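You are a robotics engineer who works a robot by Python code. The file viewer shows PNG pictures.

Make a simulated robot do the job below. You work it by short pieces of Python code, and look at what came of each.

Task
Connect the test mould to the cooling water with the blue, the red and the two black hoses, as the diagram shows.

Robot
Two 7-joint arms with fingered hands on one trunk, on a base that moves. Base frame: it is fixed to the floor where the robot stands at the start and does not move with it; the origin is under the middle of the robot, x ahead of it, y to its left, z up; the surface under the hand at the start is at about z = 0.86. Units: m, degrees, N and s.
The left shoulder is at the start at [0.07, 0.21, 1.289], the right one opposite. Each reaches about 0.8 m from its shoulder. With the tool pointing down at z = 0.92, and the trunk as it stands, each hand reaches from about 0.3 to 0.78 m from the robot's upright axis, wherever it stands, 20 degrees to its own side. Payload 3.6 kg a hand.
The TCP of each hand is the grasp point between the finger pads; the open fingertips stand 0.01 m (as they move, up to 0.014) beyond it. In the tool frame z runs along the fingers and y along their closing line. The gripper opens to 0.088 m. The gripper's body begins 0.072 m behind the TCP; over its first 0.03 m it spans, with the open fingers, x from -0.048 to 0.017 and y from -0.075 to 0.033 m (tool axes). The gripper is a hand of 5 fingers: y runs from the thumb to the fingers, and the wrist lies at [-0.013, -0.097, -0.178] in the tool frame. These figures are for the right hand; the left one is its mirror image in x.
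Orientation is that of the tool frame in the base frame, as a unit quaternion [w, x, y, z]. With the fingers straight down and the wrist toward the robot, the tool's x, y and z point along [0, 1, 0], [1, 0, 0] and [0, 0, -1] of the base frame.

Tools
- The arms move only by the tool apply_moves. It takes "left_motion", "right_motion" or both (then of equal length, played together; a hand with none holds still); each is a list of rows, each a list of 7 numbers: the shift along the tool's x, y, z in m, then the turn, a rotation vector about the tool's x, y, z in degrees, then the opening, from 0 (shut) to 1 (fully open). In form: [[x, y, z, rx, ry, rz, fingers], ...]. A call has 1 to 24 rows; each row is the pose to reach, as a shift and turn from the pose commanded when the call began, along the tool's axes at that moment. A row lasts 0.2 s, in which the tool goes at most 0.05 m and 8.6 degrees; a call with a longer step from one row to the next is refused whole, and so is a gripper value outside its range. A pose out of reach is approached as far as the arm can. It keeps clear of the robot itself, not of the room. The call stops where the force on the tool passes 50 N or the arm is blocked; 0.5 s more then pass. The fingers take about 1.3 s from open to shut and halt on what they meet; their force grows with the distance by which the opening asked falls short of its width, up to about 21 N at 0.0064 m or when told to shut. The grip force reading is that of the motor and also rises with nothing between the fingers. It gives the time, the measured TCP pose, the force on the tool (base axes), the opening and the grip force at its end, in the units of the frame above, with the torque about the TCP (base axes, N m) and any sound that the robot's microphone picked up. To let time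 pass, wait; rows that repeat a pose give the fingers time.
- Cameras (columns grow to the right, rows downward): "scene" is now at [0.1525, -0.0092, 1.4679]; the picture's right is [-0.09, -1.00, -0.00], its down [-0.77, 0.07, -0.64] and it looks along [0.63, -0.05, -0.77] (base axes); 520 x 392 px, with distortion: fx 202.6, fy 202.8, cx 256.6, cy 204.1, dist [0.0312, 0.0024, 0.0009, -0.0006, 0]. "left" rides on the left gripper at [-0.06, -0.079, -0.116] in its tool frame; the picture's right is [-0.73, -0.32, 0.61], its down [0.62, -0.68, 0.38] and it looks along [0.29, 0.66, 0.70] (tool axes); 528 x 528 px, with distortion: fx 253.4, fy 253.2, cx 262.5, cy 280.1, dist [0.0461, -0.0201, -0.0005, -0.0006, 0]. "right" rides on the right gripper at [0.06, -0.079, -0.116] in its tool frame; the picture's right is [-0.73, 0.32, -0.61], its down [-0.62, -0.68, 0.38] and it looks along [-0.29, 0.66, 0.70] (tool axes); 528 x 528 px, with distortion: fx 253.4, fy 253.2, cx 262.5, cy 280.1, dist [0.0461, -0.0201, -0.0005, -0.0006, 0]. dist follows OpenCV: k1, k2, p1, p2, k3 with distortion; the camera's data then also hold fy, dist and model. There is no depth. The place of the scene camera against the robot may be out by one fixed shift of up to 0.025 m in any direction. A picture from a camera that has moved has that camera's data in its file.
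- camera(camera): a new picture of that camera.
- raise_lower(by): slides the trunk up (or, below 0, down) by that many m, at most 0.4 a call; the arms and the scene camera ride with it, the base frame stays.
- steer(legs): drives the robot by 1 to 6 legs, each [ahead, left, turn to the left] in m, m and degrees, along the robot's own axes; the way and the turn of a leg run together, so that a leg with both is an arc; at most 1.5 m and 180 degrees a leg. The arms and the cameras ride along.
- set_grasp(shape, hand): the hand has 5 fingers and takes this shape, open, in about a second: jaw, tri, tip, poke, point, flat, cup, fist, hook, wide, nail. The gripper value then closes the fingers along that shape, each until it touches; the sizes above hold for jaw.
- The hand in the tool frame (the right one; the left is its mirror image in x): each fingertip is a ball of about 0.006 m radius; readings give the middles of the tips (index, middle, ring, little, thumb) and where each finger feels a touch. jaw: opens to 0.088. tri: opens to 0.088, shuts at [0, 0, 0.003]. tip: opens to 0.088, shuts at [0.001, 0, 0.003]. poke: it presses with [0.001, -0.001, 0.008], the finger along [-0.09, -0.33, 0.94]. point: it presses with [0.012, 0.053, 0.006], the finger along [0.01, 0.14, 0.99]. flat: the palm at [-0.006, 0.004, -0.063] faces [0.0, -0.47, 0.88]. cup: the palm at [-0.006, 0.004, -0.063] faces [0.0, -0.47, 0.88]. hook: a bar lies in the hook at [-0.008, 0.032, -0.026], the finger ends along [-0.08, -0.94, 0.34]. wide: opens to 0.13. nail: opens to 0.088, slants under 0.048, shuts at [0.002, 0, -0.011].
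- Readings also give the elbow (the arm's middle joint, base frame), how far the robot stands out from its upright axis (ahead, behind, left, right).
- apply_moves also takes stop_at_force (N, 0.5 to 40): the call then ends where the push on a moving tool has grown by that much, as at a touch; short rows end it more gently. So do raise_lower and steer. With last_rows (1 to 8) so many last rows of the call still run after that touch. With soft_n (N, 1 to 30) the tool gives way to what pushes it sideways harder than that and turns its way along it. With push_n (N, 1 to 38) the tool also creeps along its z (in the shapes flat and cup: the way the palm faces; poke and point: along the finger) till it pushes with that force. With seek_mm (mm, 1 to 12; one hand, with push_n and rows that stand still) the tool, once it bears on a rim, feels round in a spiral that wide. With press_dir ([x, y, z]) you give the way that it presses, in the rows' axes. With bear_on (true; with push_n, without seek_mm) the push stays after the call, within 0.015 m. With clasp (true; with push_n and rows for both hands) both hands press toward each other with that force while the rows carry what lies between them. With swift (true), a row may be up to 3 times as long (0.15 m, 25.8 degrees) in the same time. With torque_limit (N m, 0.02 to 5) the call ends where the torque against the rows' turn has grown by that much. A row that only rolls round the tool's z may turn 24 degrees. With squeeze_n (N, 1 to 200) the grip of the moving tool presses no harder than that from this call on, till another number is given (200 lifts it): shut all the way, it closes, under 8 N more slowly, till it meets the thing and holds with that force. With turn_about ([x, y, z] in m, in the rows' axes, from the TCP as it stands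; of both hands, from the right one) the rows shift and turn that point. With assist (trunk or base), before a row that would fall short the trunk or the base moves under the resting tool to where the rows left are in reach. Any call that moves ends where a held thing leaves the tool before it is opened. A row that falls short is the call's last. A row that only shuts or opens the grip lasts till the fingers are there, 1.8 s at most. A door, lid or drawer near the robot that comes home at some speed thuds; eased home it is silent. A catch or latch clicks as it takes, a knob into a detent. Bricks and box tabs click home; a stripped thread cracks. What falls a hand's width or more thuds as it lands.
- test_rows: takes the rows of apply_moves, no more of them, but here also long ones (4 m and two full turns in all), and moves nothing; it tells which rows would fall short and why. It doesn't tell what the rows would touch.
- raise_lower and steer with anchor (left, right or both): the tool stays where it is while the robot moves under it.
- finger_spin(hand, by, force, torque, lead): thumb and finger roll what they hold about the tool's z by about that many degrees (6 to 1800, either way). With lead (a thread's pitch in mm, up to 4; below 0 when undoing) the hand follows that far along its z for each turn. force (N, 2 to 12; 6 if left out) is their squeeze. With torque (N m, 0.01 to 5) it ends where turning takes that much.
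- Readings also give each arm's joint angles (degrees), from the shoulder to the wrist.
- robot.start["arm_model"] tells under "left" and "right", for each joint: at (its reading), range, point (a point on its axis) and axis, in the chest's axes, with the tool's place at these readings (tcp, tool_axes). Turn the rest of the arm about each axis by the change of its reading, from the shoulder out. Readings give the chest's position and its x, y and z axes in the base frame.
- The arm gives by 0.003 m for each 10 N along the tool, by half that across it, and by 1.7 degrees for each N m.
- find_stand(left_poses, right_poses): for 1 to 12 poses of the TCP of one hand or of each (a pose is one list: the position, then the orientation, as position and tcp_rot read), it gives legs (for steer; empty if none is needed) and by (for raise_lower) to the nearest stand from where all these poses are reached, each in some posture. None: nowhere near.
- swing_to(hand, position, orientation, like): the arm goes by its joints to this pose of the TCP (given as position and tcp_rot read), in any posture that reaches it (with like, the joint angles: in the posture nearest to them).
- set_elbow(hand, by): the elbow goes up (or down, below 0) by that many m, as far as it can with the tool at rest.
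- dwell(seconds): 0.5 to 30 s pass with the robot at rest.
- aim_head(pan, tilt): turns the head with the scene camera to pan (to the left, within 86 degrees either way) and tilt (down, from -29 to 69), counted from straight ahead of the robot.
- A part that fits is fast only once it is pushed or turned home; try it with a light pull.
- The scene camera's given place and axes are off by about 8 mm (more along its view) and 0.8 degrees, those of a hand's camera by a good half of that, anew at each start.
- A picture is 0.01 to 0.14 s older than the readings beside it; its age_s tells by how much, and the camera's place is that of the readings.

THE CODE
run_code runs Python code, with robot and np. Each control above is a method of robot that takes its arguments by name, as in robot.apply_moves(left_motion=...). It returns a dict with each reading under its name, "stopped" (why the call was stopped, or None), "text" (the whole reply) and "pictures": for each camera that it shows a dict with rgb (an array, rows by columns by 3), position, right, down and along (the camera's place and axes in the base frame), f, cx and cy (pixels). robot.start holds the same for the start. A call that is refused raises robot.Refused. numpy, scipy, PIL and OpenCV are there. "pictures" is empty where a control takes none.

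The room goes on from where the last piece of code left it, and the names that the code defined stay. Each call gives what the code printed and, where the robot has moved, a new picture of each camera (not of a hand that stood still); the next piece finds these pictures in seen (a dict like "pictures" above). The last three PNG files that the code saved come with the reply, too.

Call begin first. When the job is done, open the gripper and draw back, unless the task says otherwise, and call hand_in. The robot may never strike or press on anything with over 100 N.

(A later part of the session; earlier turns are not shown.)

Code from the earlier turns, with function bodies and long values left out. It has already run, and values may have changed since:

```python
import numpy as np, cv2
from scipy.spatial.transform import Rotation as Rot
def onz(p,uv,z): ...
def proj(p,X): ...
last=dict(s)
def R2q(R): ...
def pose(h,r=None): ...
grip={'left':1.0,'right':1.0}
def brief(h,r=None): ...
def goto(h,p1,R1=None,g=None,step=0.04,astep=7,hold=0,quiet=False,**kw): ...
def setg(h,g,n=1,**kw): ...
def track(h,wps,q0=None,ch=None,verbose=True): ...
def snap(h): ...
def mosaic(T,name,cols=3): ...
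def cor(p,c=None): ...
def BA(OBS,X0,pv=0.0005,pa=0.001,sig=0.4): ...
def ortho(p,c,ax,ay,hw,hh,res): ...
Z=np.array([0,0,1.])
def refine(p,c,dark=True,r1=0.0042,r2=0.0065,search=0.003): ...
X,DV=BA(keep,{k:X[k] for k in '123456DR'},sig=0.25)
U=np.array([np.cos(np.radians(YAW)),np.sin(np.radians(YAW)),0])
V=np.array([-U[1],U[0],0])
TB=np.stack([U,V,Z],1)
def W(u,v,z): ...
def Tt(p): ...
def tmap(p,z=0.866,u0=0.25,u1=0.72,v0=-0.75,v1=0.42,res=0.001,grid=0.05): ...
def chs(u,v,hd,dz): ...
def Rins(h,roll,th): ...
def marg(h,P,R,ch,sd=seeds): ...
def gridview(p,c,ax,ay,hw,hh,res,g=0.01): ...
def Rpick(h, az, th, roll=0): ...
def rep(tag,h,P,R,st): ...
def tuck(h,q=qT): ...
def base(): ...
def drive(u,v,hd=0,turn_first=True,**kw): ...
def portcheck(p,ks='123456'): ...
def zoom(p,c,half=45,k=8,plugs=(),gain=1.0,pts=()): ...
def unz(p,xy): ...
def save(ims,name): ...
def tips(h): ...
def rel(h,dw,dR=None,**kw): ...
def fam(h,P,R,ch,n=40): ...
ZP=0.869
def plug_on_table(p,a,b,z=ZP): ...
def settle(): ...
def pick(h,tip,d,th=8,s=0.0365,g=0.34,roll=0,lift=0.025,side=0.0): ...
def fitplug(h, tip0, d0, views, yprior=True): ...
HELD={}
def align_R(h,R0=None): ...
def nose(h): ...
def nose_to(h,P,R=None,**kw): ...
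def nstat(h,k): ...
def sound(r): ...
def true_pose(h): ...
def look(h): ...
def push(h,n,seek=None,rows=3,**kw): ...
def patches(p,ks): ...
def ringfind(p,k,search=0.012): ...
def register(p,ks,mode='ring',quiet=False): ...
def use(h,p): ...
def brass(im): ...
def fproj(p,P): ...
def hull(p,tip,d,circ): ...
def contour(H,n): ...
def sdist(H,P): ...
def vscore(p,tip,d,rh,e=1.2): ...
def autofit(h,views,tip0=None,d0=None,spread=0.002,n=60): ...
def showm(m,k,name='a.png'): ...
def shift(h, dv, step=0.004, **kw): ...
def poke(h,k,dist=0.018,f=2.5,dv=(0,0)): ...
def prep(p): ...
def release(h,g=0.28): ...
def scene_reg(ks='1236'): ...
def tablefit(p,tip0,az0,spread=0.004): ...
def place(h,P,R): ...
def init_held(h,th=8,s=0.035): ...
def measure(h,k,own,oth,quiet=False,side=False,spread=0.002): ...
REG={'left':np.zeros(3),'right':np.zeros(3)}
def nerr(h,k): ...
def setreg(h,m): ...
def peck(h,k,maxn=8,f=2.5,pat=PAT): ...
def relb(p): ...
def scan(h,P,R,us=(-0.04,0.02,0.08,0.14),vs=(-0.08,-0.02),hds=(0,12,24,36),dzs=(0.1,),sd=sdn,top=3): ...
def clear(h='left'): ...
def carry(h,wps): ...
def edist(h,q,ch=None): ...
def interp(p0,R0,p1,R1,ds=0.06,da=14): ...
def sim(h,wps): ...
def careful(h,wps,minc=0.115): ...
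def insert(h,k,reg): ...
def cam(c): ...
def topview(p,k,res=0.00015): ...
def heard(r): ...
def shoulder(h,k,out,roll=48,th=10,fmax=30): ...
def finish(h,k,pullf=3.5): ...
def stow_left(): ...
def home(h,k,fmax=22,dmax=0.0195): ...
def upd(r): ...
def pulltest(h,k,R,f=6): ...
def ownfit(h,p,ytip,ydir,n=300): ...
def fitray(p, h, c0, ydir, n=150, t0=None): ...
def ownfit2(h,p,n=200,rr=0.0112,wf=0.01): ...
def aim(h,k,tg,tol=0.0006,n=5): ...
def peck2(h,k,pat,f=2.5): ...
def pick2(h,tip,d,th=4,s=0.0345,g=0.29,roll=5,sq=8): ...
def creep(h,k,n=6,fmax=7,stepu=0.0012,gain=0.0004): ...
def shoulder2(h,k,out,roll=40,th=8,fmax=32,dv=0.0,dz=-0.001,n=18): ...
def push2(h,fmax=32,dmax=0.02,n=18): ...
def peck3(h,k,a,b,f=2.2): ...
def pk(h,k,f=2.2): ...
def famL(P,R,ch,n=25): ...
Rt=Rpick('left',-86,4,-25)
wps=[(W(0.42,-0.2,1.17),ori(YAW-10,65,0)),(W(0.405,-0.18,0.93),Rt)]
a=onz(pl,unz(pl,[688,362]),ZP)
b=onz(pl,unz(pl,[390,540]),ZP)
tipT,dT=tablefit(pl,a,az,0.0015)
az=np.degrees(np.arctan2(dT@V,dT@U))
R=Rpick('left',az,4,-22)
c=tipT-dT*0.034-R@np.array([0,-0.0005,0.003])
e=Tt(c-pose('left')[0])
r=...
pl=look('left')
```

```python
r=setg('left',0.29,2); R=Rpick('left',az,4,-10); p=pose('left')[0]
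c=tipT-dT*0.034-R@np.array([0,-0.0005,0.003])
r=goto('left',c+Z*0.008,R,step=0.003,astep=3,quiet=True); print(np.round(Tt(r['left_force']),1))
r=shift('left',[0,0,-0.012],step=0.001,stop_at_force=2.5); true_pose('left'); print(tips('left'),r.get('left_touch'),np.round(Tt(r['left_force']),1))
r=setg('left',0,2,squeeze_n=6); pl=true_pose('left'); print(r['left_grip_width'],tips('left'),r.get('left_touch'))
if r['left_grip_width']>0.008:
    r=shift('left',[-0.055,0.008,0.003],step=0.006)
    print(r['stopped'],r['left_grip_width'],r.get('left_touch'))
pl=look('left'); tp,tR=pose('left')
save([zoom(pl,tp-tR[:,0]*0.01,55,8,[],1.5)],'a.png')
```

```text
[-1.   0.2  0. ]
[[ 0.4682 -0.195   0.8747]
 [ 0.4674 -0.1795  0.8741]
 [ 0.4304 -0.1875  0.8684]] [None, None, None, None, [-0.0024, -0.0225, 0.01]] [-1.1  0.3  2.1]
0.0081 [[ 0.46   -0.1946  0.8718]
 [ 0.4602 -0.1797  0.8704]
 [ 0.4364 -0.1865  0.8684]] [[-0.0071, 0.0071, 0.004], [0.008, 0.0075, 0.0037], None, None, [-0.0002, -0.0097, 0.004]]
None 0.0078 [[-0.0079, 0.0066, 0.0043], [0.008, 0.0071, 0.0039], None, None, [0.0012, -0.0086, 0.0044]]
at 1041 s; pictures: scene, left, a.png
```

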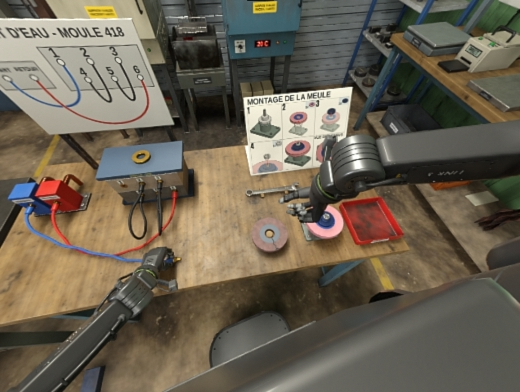

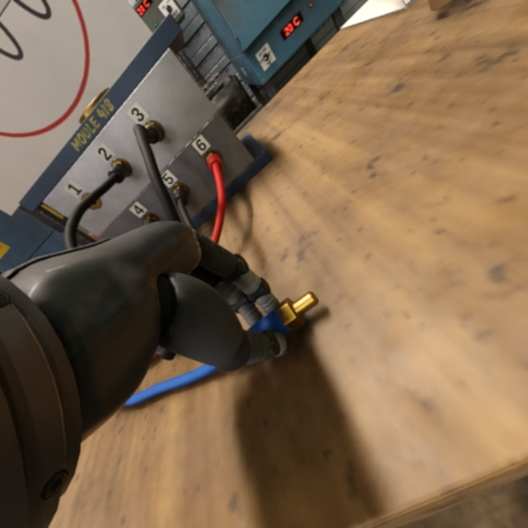

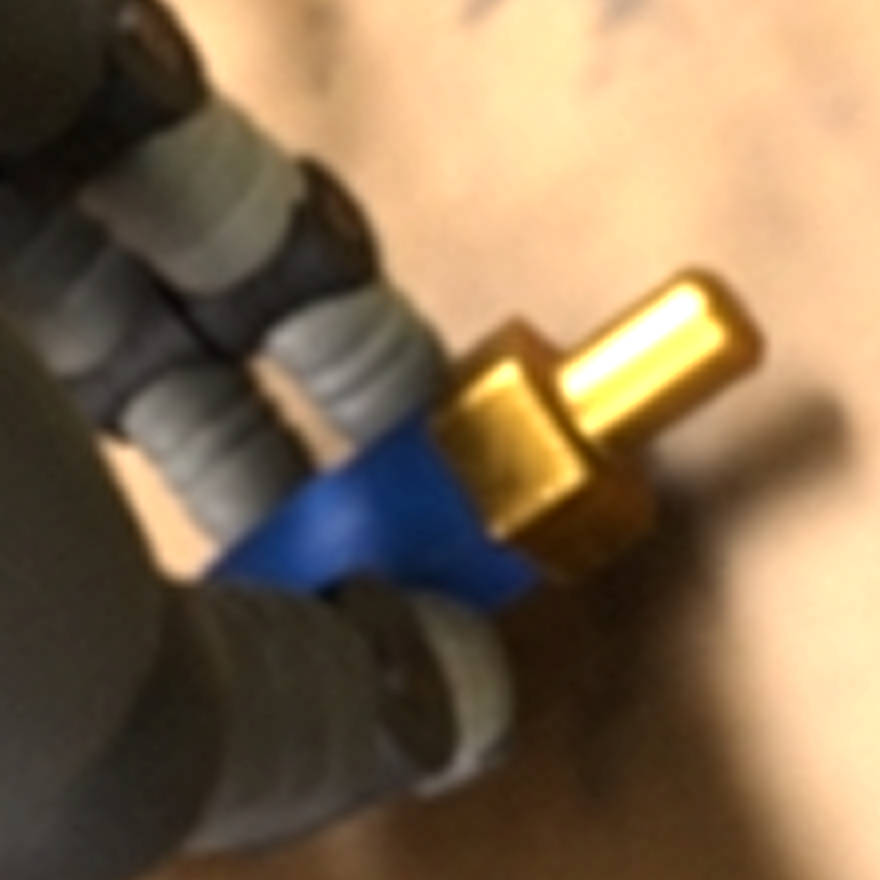

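```python
r=shift('left',[0,0,-0.007],step=0.001,stop_at_force=2); r=setg('left',0.32,2); r=shift('left',[-0.003,0,0.05],step=0.012)
Rp=Rpick('left',-92,4,5)
for st in [(0.05,-0.42,10),(0.075,-0.42,10),(0.075,-0.40,5)]:
    ch=chs(*st,0.1); print(st)
    path=[(W(0.39,-0.18,0.872),Rp),(W(0.385,-0.12,0.95),Rp),(W(0.41,-0.03,0.99),Rpick('left',-65,4,10)),(W(0.50,-0.005,1.0),Rpick('left',-35,4,22)),(X['1']-U*0.05,Rins('left',32,6)),(X['1']-U*0.018,Rins('left',32,6))]
    track('left',path,None,ch)
```

```text
(0.05, -0.42, 10)
   [ 10.  47. -57. 106.  11. -47.  54.] m34 elb [0.09 0.03 1.17] wr [ 0.33 -0.1   1.06]
   [ 12.  64. -53. 118.  24. -47.  52.] m26 elb [0.07 0.08 1.24] wr [ 0.32 -0.04  1.13]
   [ 16.  68. -44. 114.  35. -59.  66.] m22 elb [0.07 0.09 1.27] wr [0.34 0.02 1.18]
   [ 34.  49. -42.  88.  44. -80.  73.] m1 elb [0.17 0.07 1.22] wr [0.46 0.07 1.2 ]
   [ 48.  27. -43.  54.  42. -81.  97.] m0 elb [0.28 0.01 1.22] wr [0.57 0.06 1.18]
   [ 56.  20. -44.  35.  41. -76.  91.] m5 elb [ 0.33 -0.02  1.24] wr [0.6  0.06 1.18]
(0.075, -0.42, 10)
   [  6.  49. -56. 109.   7. -47.  56.] m34 elb [0.1  0.04 1.17] wr [ 0.33 -0.1   1.06]
   [  7.  67. -52. 122.  20. -46.  55.] m22 elb [0.08 0.09 1.25] wr [ 0.32 -0.04  1.13]
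   [ 10.  72. -43. 118.  33. -57.  69.] m24 elb [0.08 0.1  1.28] wr [0.34 0.02 1.18]
   [ 29.  53. -40.  94.  44. -80.  75.] m1 elb [0.17 0.08 1.23] wr [0.46 0.07 1.2 ]
   [ 46.  34. -49.  64.  48. -81. 103.] m0 elb [0.28 0.03 1.22] wr [0.57 0.06 1.18]
   [ 52.  28. -50.  50.  47. -78.  98.] m3 elb [0.32 0.01 1.23] wr [0.6  0.06 1.18]
(0.075, -0.4, 5)
   [ -0.  50. -53. 112.   2. -49.  62.] m32 elb [0.11 0.06 1.18] wr [ 0.33 -0.1   1.06]
   [ -1.  69. -47. 125.  13. -47.  64.] m19 elb [0.1  0.11 1.26] wr [ 0.32 -0.04  1.13]
   [ -0.  78. -37. 123.  29. -55.  79.] m21 elb [0.1  0.13 1.31] wr [0.34 0.02 1.18]
   [ 21.  58. -35. 100.  45. -80.  80.] m1 elb [0.17 0.1  1.23] wr [0.46 0.07 1.2 ]
   [ 42.  42. -49.  73.  50. -81. 109.] m0 elb [0.28 0.06 1.22] wr [0.57 0.06 1.18]
   [ 47.  36. -50.  61.  49. -80. 105.] m1 elb [0.31 0.05 1.23] wr [0.6  0.06 1.18]
at 1046 s; pictures: scene, left
```

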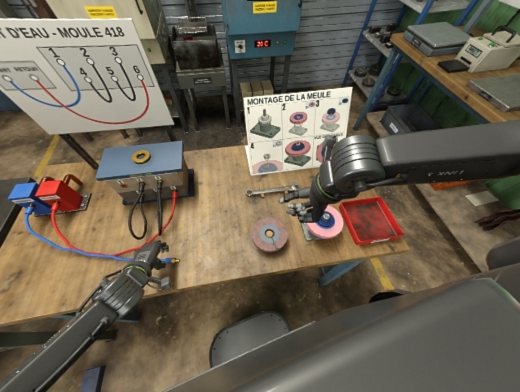

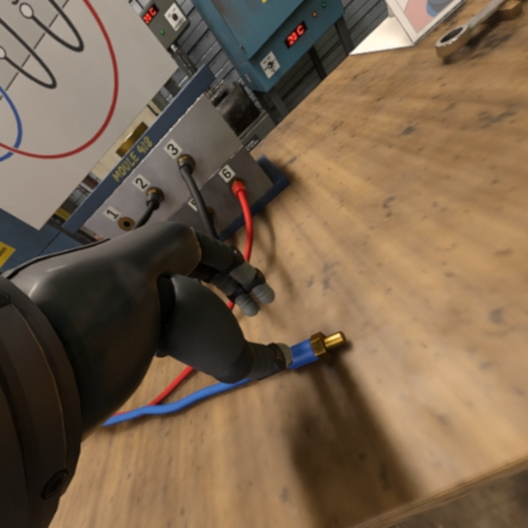

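```python
r=goto('left',W(0.33,-0.13,1.0),Rp,step=0.03,quiet=True)
drive(0.08,-0.40,5)
upd(robot.set_elbow(hand='left',by=0.06)); print(Tt(last['left_elbow']),Tt(pose('left')[0]))
pathL=[(W(0.41,-0.04,0.995),Rpick('left',-65,4,10)),(W(0.50,-0.01,1.0),Rpick('left',-35,4,22)),(X['1']-U*0.075,Rins('left',32,6))]
regs=[]
for P,R in pathL:
    r=goto('left',P,R,step=0.025,astep=7,stop_at_force=None) if False else goto('left',P,R,step=0.025,astep=7)
    if r['stopped']: break
    if P is pathL[1][0]:
        pl1=look('left')
pl=look('left')
ims=[]
for p in (pl1,pl):
    p2=register(p,'1'); regs.append(p2['position']-p['position']); ims.append(zoom(p2,X['1'],30,8,pts=[X['1']],gain=1.5))
save(ims,'a.png')
```

```text
base [ 0.0814 -0.4021  4.93  ] None elbows [0.1588 0.0886 1.2533] [ 0.2787 -0.897   1.3809]
[0.2056 0.0984 1.3058] [ 0.4372 -0.1525  0.9994]
left p [0.4107 0.0265 0.995 ] F [0.2, -0.7, 0.3] T [0.0, 0.01, 0.08] w 0.0271 gf 0.0 q [44.6, 83.2, -87.8, 126.2, 25.6, -52.5, 91.4] stop None
left p [0.4947 0.0715 1.0015] F [0.0, -0.2, -0.5] T [-0.02, 0.02, 0.0] w 0.0271 gf 0.1 q [54.7, 69.7, -82.3, 102.6, 55.8, -64.4, 94.1] stop None
left p [0.5749 0.0497 0.9773] F [-0.3, 0.1, 0.7] T [-0.01, -0.01, 0.02] w 0.0271 gf 0.1 q [55.6, 54.2, -78.7, 83.3, 64.8, -69.0, 121.2] stop None
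reg left [-0.2  0.7 -0.1] res px [-0. -0.]
reg left [-1.  -0.  -0.1] res px [-0.  0.]
at 1057 s; pictures: scene, right, left, a.png
```

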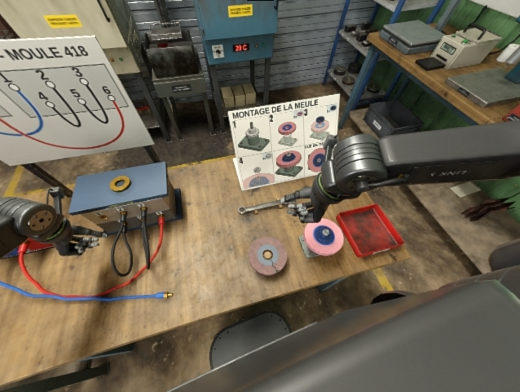

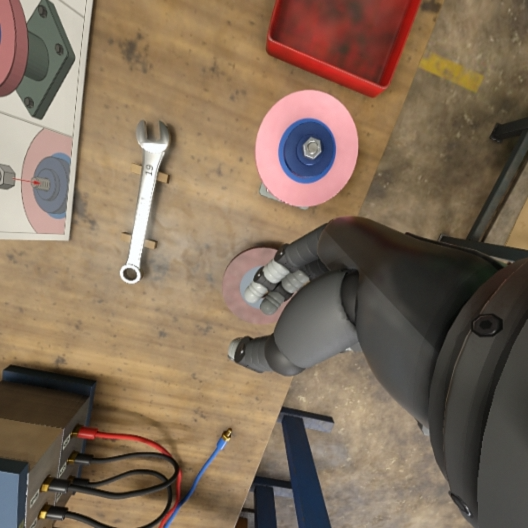

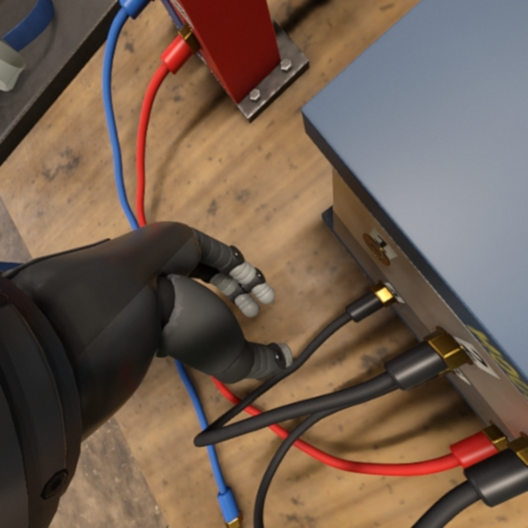

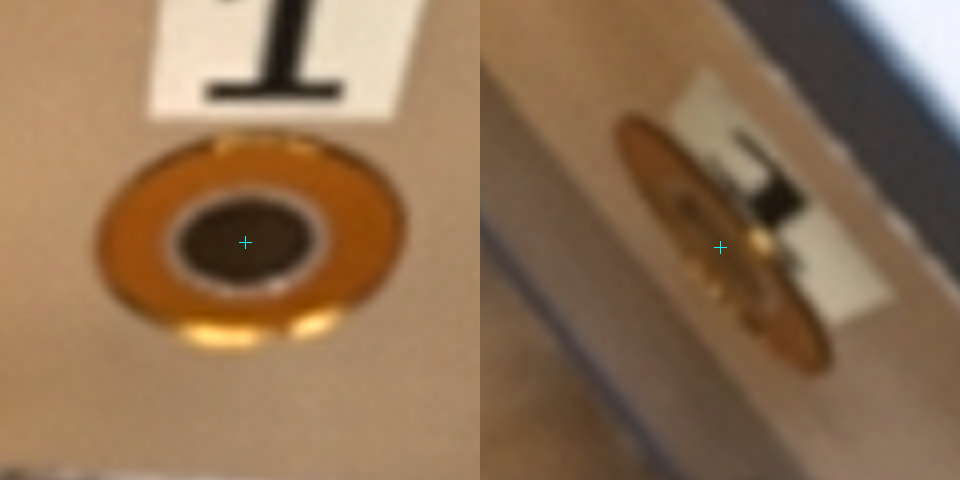

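```python
REG['left']=(regs[0]+regs[1])/2
for P,R in [pathL[1],pathL[0],(W(0.385,-0.165,0.92),Rpick('left',-95,4,5))]:
    r=goto('left',P,R,step=0.03,astep=7,quiet=True)
brief('left')
pl=look('left')
save([zoom(pl,W(0.39,-0.185,ZP),80,6,[],1.2)],'a.png')
```

```text
!! err 0.0035 0.3 None
left p [ 0.4046 -0.1021  0.918 ] F [0.7, -0.3, -0.2] T [0.03, 0.01, 0.01] w 0.0271 gf 0.1 q [37.0, 65.5, -97.0, 122.6, -1.8, -48.5, 87.8] stop None
at 1063 s; pictures: scene, left, a.png
```

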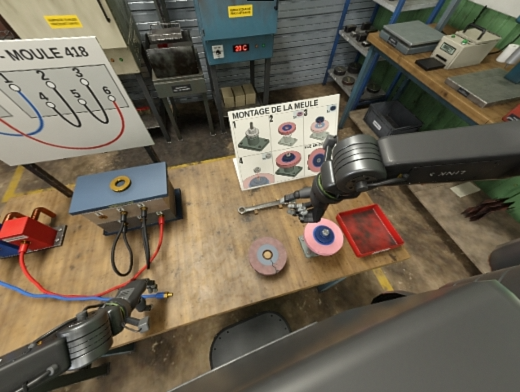

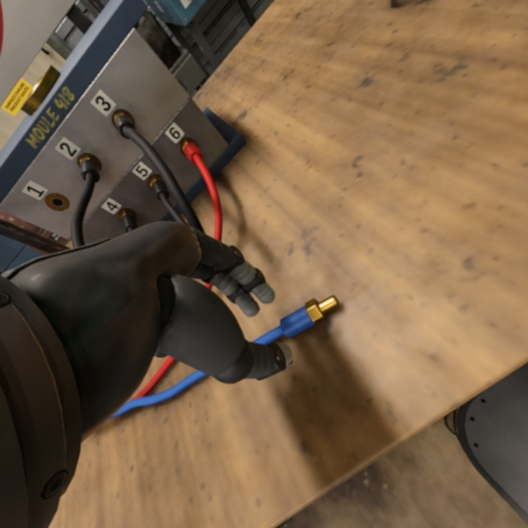

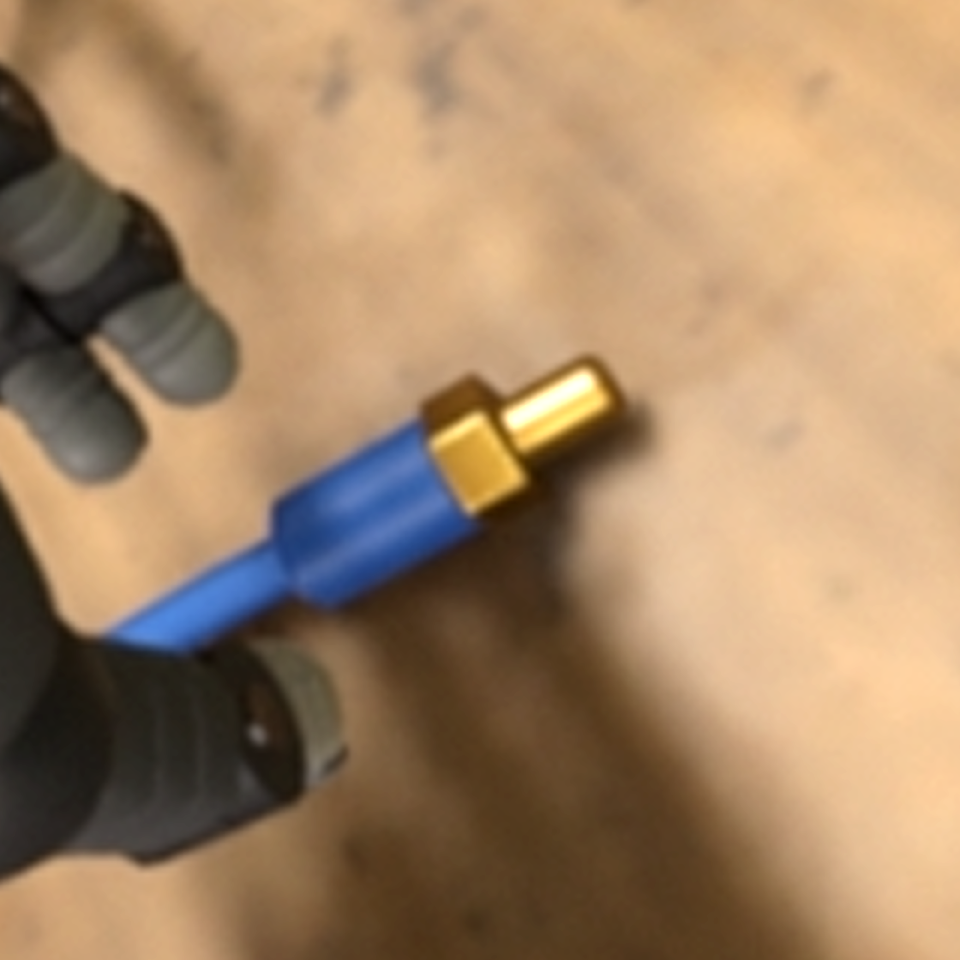

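```python
a=onz(pl,unz(pl,[612,380]),ZP); b=onz(pl,unz(pl,[295,558]),ZP); az=np.degrees(np.arctan2((a-b)@V,(a-b)@U)); print(Tt(a),az)
tipT,dT=tablefit(pl,a,az,0.0015); pl0=pl
pl=pick2('left',tipT,dT)
if pl: 
    tp,tR=pose('left'); print('plug in tool (if unmoved)',tR.T@(tipT-tp),tR.T@dT,last['left_joint angles'])
    HELD['left']=(tR.T@(tipT-tp),tR.T@dT); Ht=HELD['left']; t,d=ownfit2('left',pl,rr=0.0114,wf=0.002)
    save([zoom(pl0,tipT-dT*0.02,40,8,[(tipT,dT)],1.3),zoom(pl,tipT-dT*0.02,45,8,[(t,d)],1.3)],'a.png')
```

```text
[ 0.3896 -0.206   0.869 ] -101.23089375786971
table plug [ 0.3899 -0.206   0.869 ] az -101.1 score 0.25
off [ 0.4 -0.3 -0.5] None
[[ 0.4156 -0.1829  0.8689]
 [ 0.4185 -0.1698  0.8677]
 [ 0.3793 -0.1686  0.8708]] [None, [0.0096, 0.0178, 0.0102], None, None, None]
w 0.0124 [-0.5 -0.2 -0.4]
[[ 0.4086 -0.1821  0.8678]
 [ 0.4115 -0.1673  0.8672]
 [ 0.3866 -0.1699  0.8709]]
[[ -6.9  11.8   3.7]
 [  8.2  11.9   3.1]
 [  0.8 -12.3   2.1]] [[-0.007, 0.0079, 0.0029], [0.0076, 0.0074, 0.0018], None, None, [0.0, -0.0078, 0.0037]]
plug in tool (if unmoved) [-0.0339 -0.0021  0.0056] [-0.9973 -0.0034  0.073 ] [37.2, 58.9, -99.2, 110.6, -3.1, -40.0, 85.7]
own2 0.26 [-34.2  -0.3   4.9] [-0.998 -0.003  0.056] tipdist [12.  12.1 12.1] tips x [-6.9  8.2  0.8]
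at 1071 s; pictures: scene, left, a.png
```

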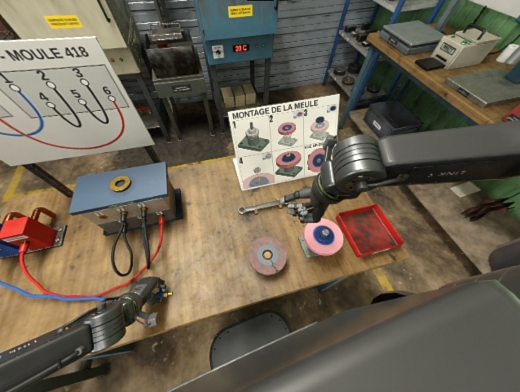

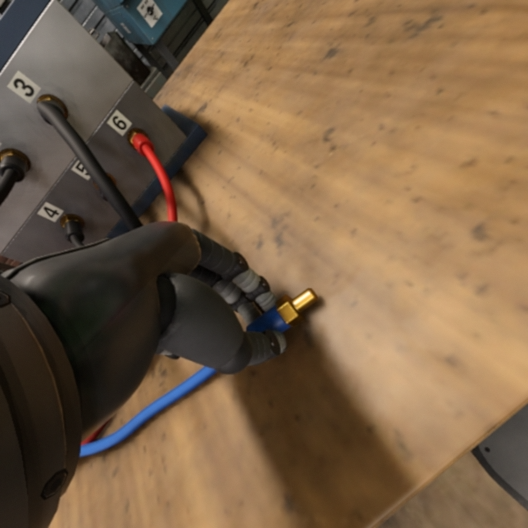

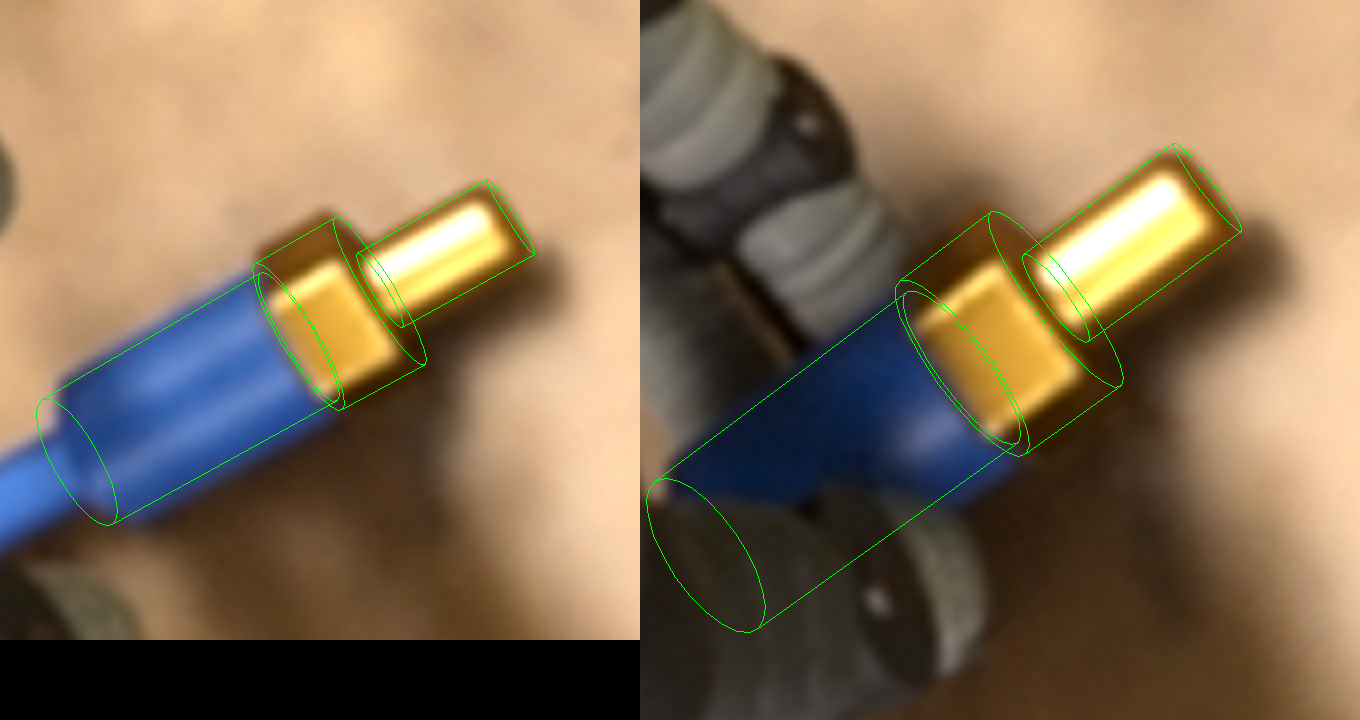

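```python
r=shift('left',[0,0,0.03],step=0.008); r=setg('left',0,1,squeeze_n=11)
Ra=align_R('left',Rins('left',32,6))
ok=carry('left',[(W(0.385,-0.13,0.96),Rpick('left',-80,4,8)),(W(0.42,-0.05,1.0),Rpick('left',-52,4,14)),(W(0.50,-0.015,0.995),Rpick('left',-25,4,24)),(X['1']-U*0.028-REG['left']-Ra@HELD['left'][0],Ra)])
pl=look('left'); H0=HELD['left']; t,d=ownfit2('left',pl,rr=0.0116,wf=0.002)
print(np.round(nerr('left','1')*1000,1),Tt(nose('left')[1]),np.array(last['left_fingertips'])[[0,1,4]]*1000)
save([zoom(pl,t+d*0.006,50,9,[nose('left')],1.4,pts=[X['1']-REG['left']])],'a.png')
```

```text
left p [ 0.4005 -0.0651  0.961 ] F [0.1, -0.9, -0.6] T [-0.01, 0.02, 0.01] w 0.0107 gf 11.0 q [39.8, 72.3, -93.4, 129.6, 8.7, -57.1, 93.0] stop None
left p [0.4225 0.0198 1.0003] F [-0.4, 0.2, -0.6] T [0.01, 0.0, 0.0] w 0.0106 gf 11.2 q [45.8, 79.2, -84.7, 125.2, 33.3, -61.7, 99.2] stop None
left p [0.4971 0.0656 0.9948] F [0.4, 0.2, 0.0] T [-0.01, -0.03, -0.02] w 0.0105 gf 10.8 q [53.6, 68.0, -81.1, 102.0, 56.2, -67.6, 104.2] stop None
left p [0.5887 0.0525 0.9788] F [0.7, -0.4, -0.1] T [0.01, 0.02, 0.0] w 0.0101 gf 11.3 q [56.7, 50.7, -77.6, 77.4, 66.7, -71.4, 115.9] stop None
[[-0.0073, 0.0059, 0.0042], [0.0079, 0.0074, 0.0029], None, None, [0.0002, -0.0078, 0.0029]]
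own2 0.36 [-34.1  -1.4   6.5] [-0.996 -0.022  0.081] tipdist [11.8 11.5 11.3] tips x [-7.7  7.1 -0.7]
[-26.8  -3.8  -0.9] [ 0.9994 -0.0326 -0.0072] [[ -7.7  10.9   3.1]
 [  7.1  11.    2.6]
 [ -0.7 -11.9   2.8]]
at 1079 s; pictures: scene, left, a.png
```

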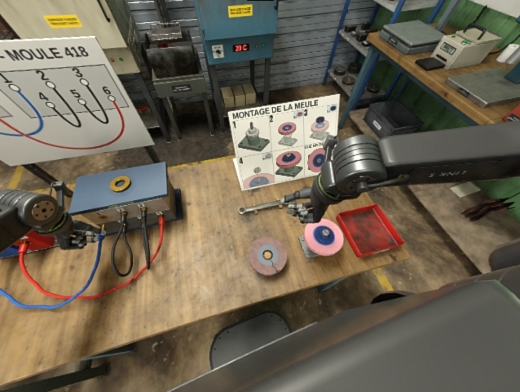

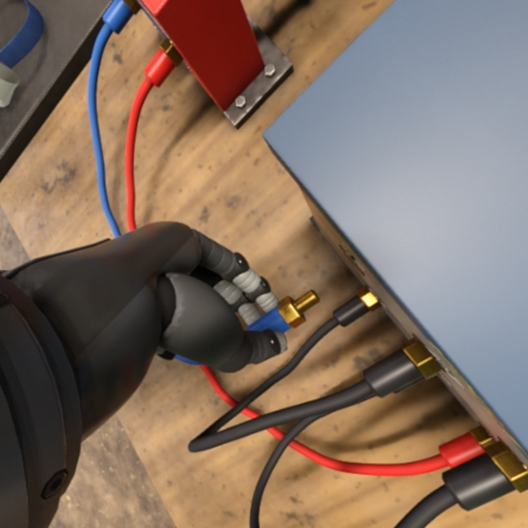

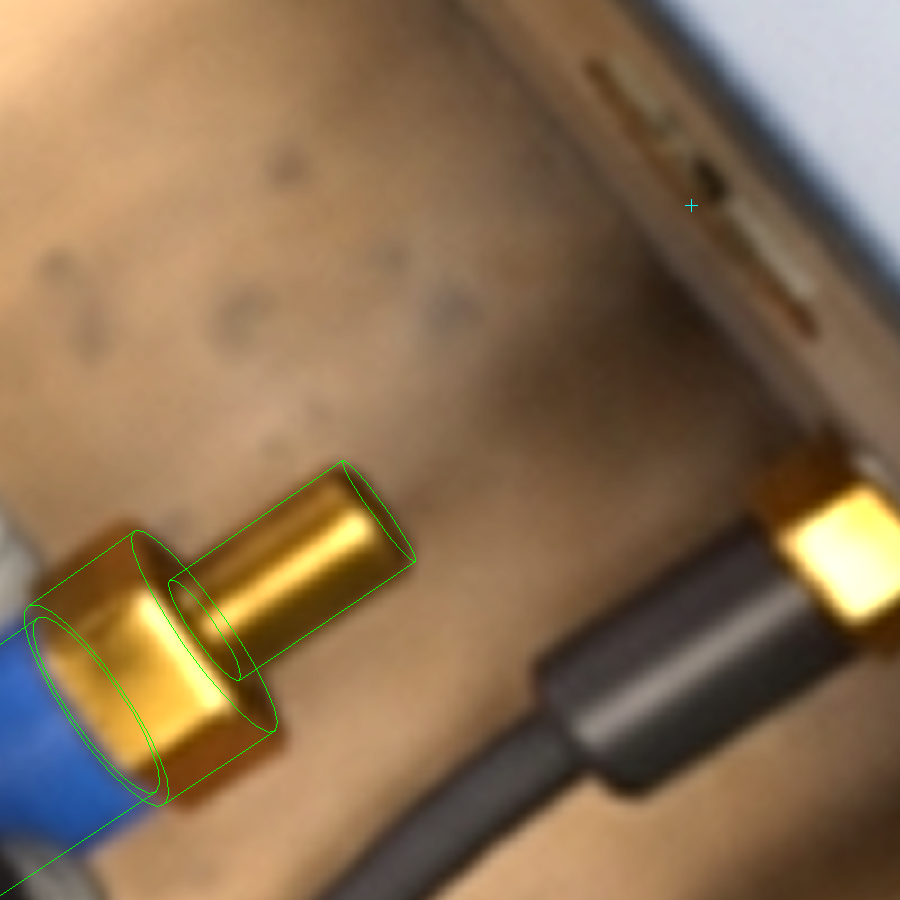

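```python
Pv=onz(pl,unz(pl,[701.5,199.5]),X['1'][2]); t,d=nose('left'); ev=Tt(t-Pv); print('visual',ev*1000)
r=shift('left',[-0.014-ev[0],-ev[1],-ev[2]-0.0008],step=0.003)
pl=look('left'); H0=HELD['left']; t,d=ownfit2('left',pl,rr=0.0116,wf=0.002)
print(np.round(nerr('left','1')*1000,1))
save([zoom(pl,t+d*0.003,40,11,[nose('left')],1.4,pts=[X['1']-REG['left']])],'a.png')
```

```text
visual [-27.5271  -3.6842  -0.7505]
own2 0.33 [-33.6  -1.8   7.6] [-0.993 -0.035  0.11 ] tipdist [11.4 12.  11.3] tips x [-6.7  7.1  1.2]
[-15.4  -0.3  -1.4]
at 1082 s; pictures: scene, left, a.png
```

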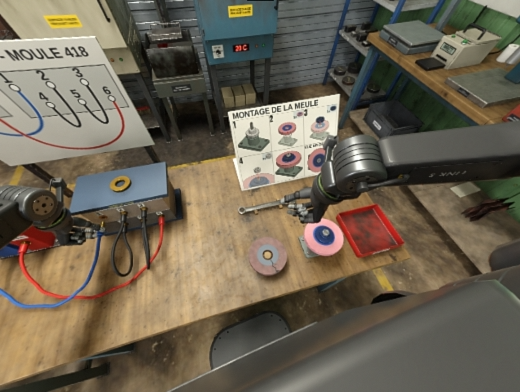

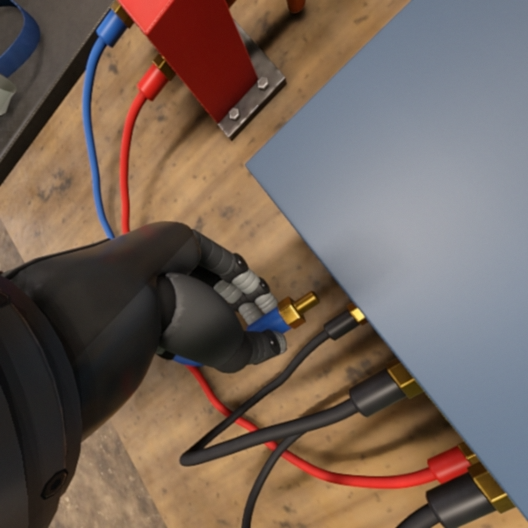

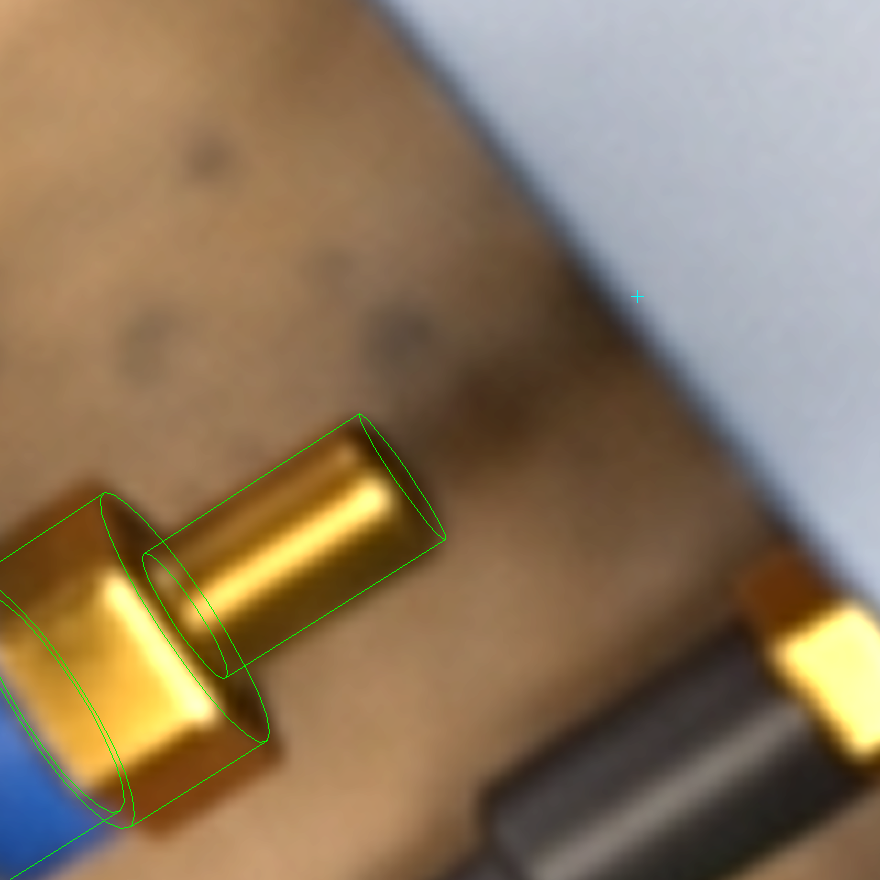

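```python
def turn_tip(h,adv=(0,0,0)):
    p,R=pose(h); R1=align_R(h); w=np.degrees(Rot.from_matrix(R.T@R1).as_rotvec()); t=HELD[h][0]
    dp=t-R.T@R1@t+R.T@TB@np.array(adv,float); n=3
    return upd(robot.apply_moves(**{h+'_motion':[[*map(float,dp*i/n),*map(float,w*i/n),grip[h]] for i in range(1,n+1)]}))
turn_tip('left',(0.009,0.0005,0.0005)); settle(); e=nerr('left','1'); print(np.round(e*1000,1),Tt(nose('left')[1]))
e=pk('left','1')
if e[0]>0.002: e,F,s_=creep('left','1',9,7.5)
pl=true_pose('left'); t,d=nose('left'); print(np.array(last['left_fingertips'])[[0,1,4]]*1000)
save([zoom(pl,t-d*0.02,45,8,[(t,d)],1.3)],'a.png')
```

```text
[-7.   1.6 -2.2] [ 0.9999  0.0061 -0.0084]
-> [ 0.2  2.4 -2.6] F [-2.1 -0.2 -0.2] True
[[ -6.7  10.5   3.2]
 [  7.1  11.7   2.6]
 [  1.  -11.8   3. ]]
at 1086 s; pictures: scene, left, a.png
```

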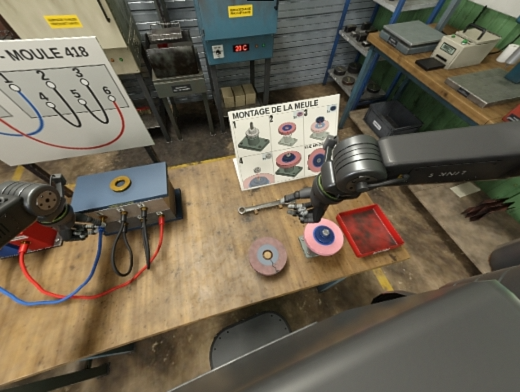

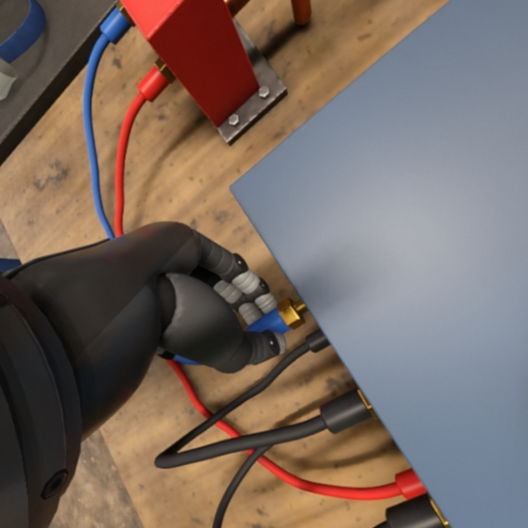

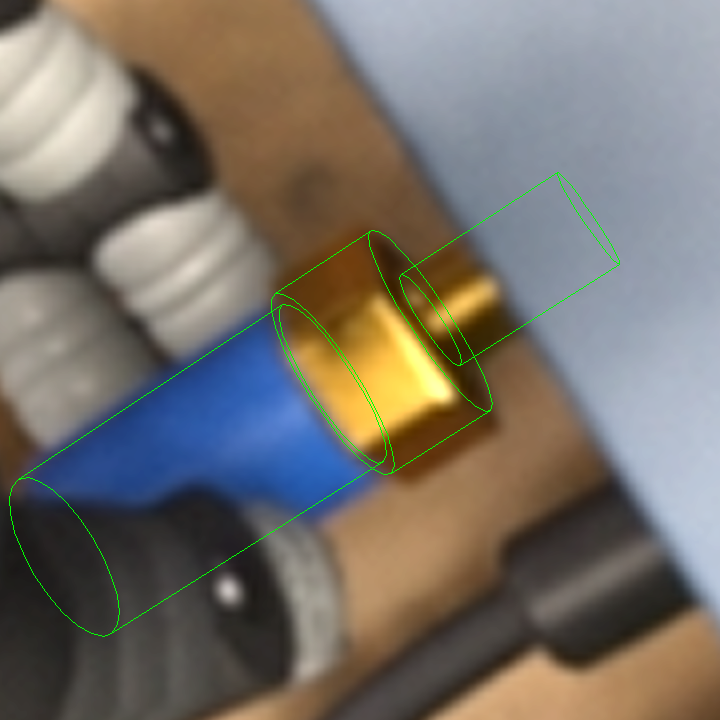

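```python
r=shift('left',[-0.005,0,0],step=0.003); r=shift('left',[0,-0.002,0.0017],step=0.002); settle(); print(np.round(nerr('left','1')*1000,1))
e=pk('left','1')
if e[0]>0.002: e,F,s_=creep('left','1',9,7.5)
pl=true_pose('left'); t,d=nose('left'); print(np.array(last['left_fingertips'])[[0,1,4]]*1000)
save([zoom(pl,t-d*0.02,45,8,[(t,d)],1.3)],'a.png')
```

```text
[-2.7  0.1 -0.5]
-> [4.8 0.7 0.7] F [-1.   0.3 -0.9] True
  push [ 5.8  0.9 -0.6] F [-1.7  1.1 -1.4] T  w 0.0116 [] 
  push [ 4.9 -0.4 -0.6] F [-4.5  1.  -0.2] T  w 0.0116 [] 
  push [ 8.1  0.  -2.1] F [-5.2  0.2 -0.4] T  w 0.0116 [] 
  push [ 8.7 -0.1 -1.1] F [-5.8  1.  -0.6] T  w 0.0116 [] 
  push [ 9.1  0.2 -0.6] F [-5.4 -0.3 -0.1] T  w 0.0116 [] 
  push [ 9.8  0.6 -1. ] F [-6.6 -0.2 -1.1] T  w 0.0112 [] 
  push [10.9  2.  -1.4] F [-8.8 -0.5  0.8] T  w 0.0112 [] 
[[ -7.2  10.8   2.7]
 [  8.4  11.8   3.2]
 [  1.9 -12.4   1.8]]
at 1095 s; pictures: scene, left, a.png
```

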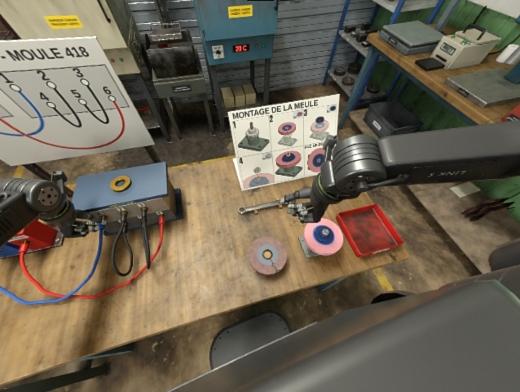

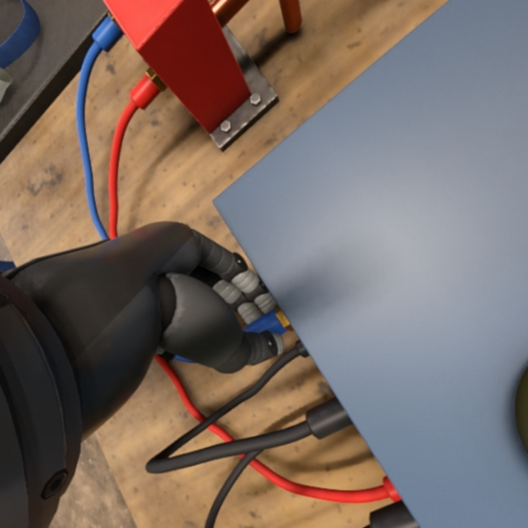

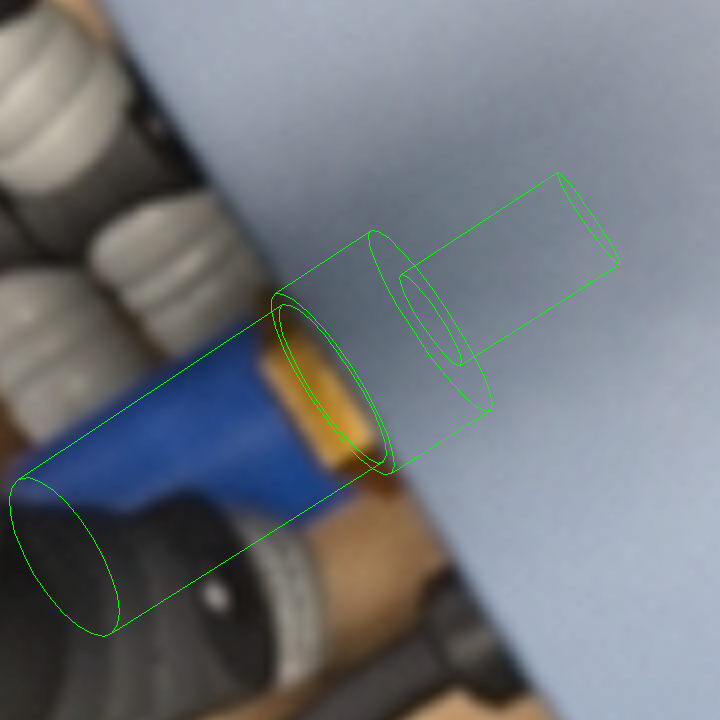

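```python
ok=home('left','1',fmax=20.5,dmax=0.0195); print(ok)
print(np.array(last['left_fingertips'])[[0,1,4]]*1000,last.get('left_touch'))
if ok: finish('left','1',pullf=4)
else:
    r=shift('left',[-0.004,0,0],step=0.002); r=setg('left',0.3,2,squeeze_n=12); print(np.round(Tt(r['left_force']),1))
    r=shift('left',Tt(-pose('left')[1][:,2]*0.025)+[-0.012,0,0.005],step=0.008,stop_at_force=6); print(r['stopped'])
r=shift('left',[-0.025,0,0.008],step=0.01)
pl=look('left')
save([zoom(pl,X['1']-U*0.015,45,8,[(X['1']-REG['left']+U*0.014,U)],1.5),topview(pl,'1'),topview(pl,'2')],'a.png')
```

```text
push [11.3  0.1 -1.4] F [-8.1 -1.3  1.8] w 0.0095 [] 
  push [11.5  1.   0.7] F [-10.6   0.    1.1] w 0.0095 [] 
  push [15.1  1.7 -0.7] F [-15.7   0.6   1.2] w 0.0096 [] 
  push [14.9  1.4  0.3] F [-16.6   3.2   0.7] w 0.0096 [] 
   SOUND 1099.7 ['heard: snap']
  push [17.9  0.4  0.6] F [-12.9  -0.1  -0.3] w 0.0092 ['heard: snap'] 
True
[[ -5.5  10.4   2.7]
 [ 13.1  10.3   3.3]
 [  2.9 -12.1   1.9]] [[-0.0053, 0.0068, 0.004], [0.0133, 0.0068, 0.0022], None, None, [0.0022, -0.009, 0.0025]]
seat [-14.4  -0.7   1.8] []
pull [ 4.7 -1.   0.2] [-5.  -0.6 -0. ] []
released None []
at 1112 s; pictures: scene, left, a.png
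```

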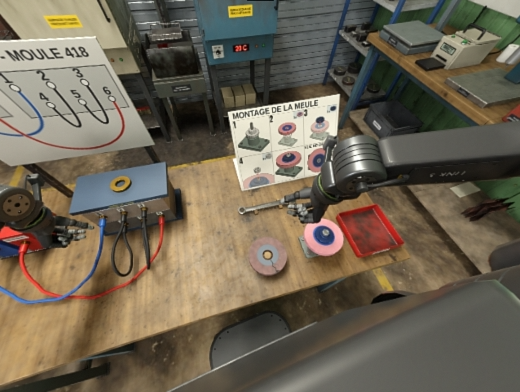

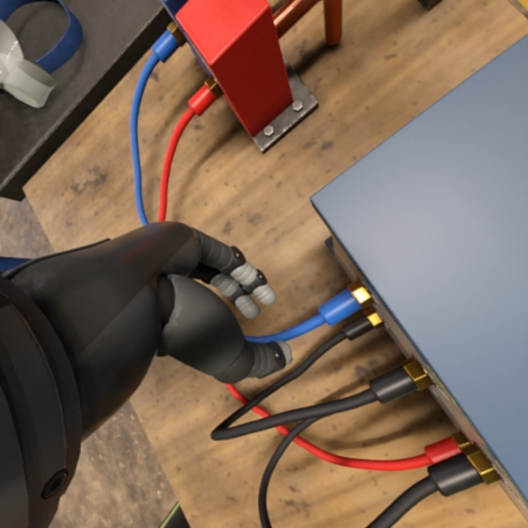

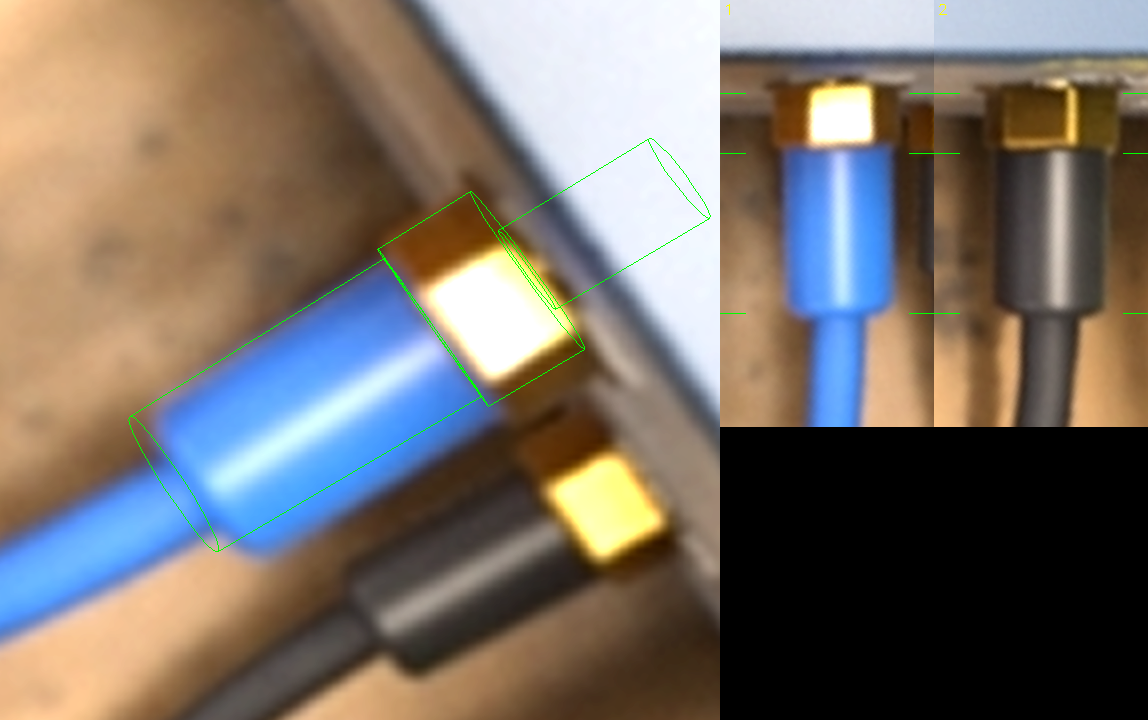

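```python
p,R=pose('left'); print(Tt(p))
views=[]
for v in (-0.06,-0.125,-0.19):
    r=goto('left',W(0.59,v,1.04),R,step=0.02,quiet=True); views.append(look('left')); print(Tt(views[-1]['position']))
save([np.hstack([topview(p_,k) for k in '123456']) for p_ in views[:1]],'a.png')
save([np.hstack([topview(p_,k) for k in '123456']) for p_ in views[1:2]],'b.png')
save([np.hstack([topview(p_,k) for k in '123456']) for p_ in views[2:]],'c.png')
```

```text
[ 0.5907 -0.0287  1.0132]
[ 0.6383 -0.059   1.189 ]
[ 0.6396 -0.126   1.1884]
  !! err 0.003 0.2 None
[ 0.6373 -0.1943  1.1894]
at 1117 s; pictures: scene, left, a.png, b.png, c.png
```

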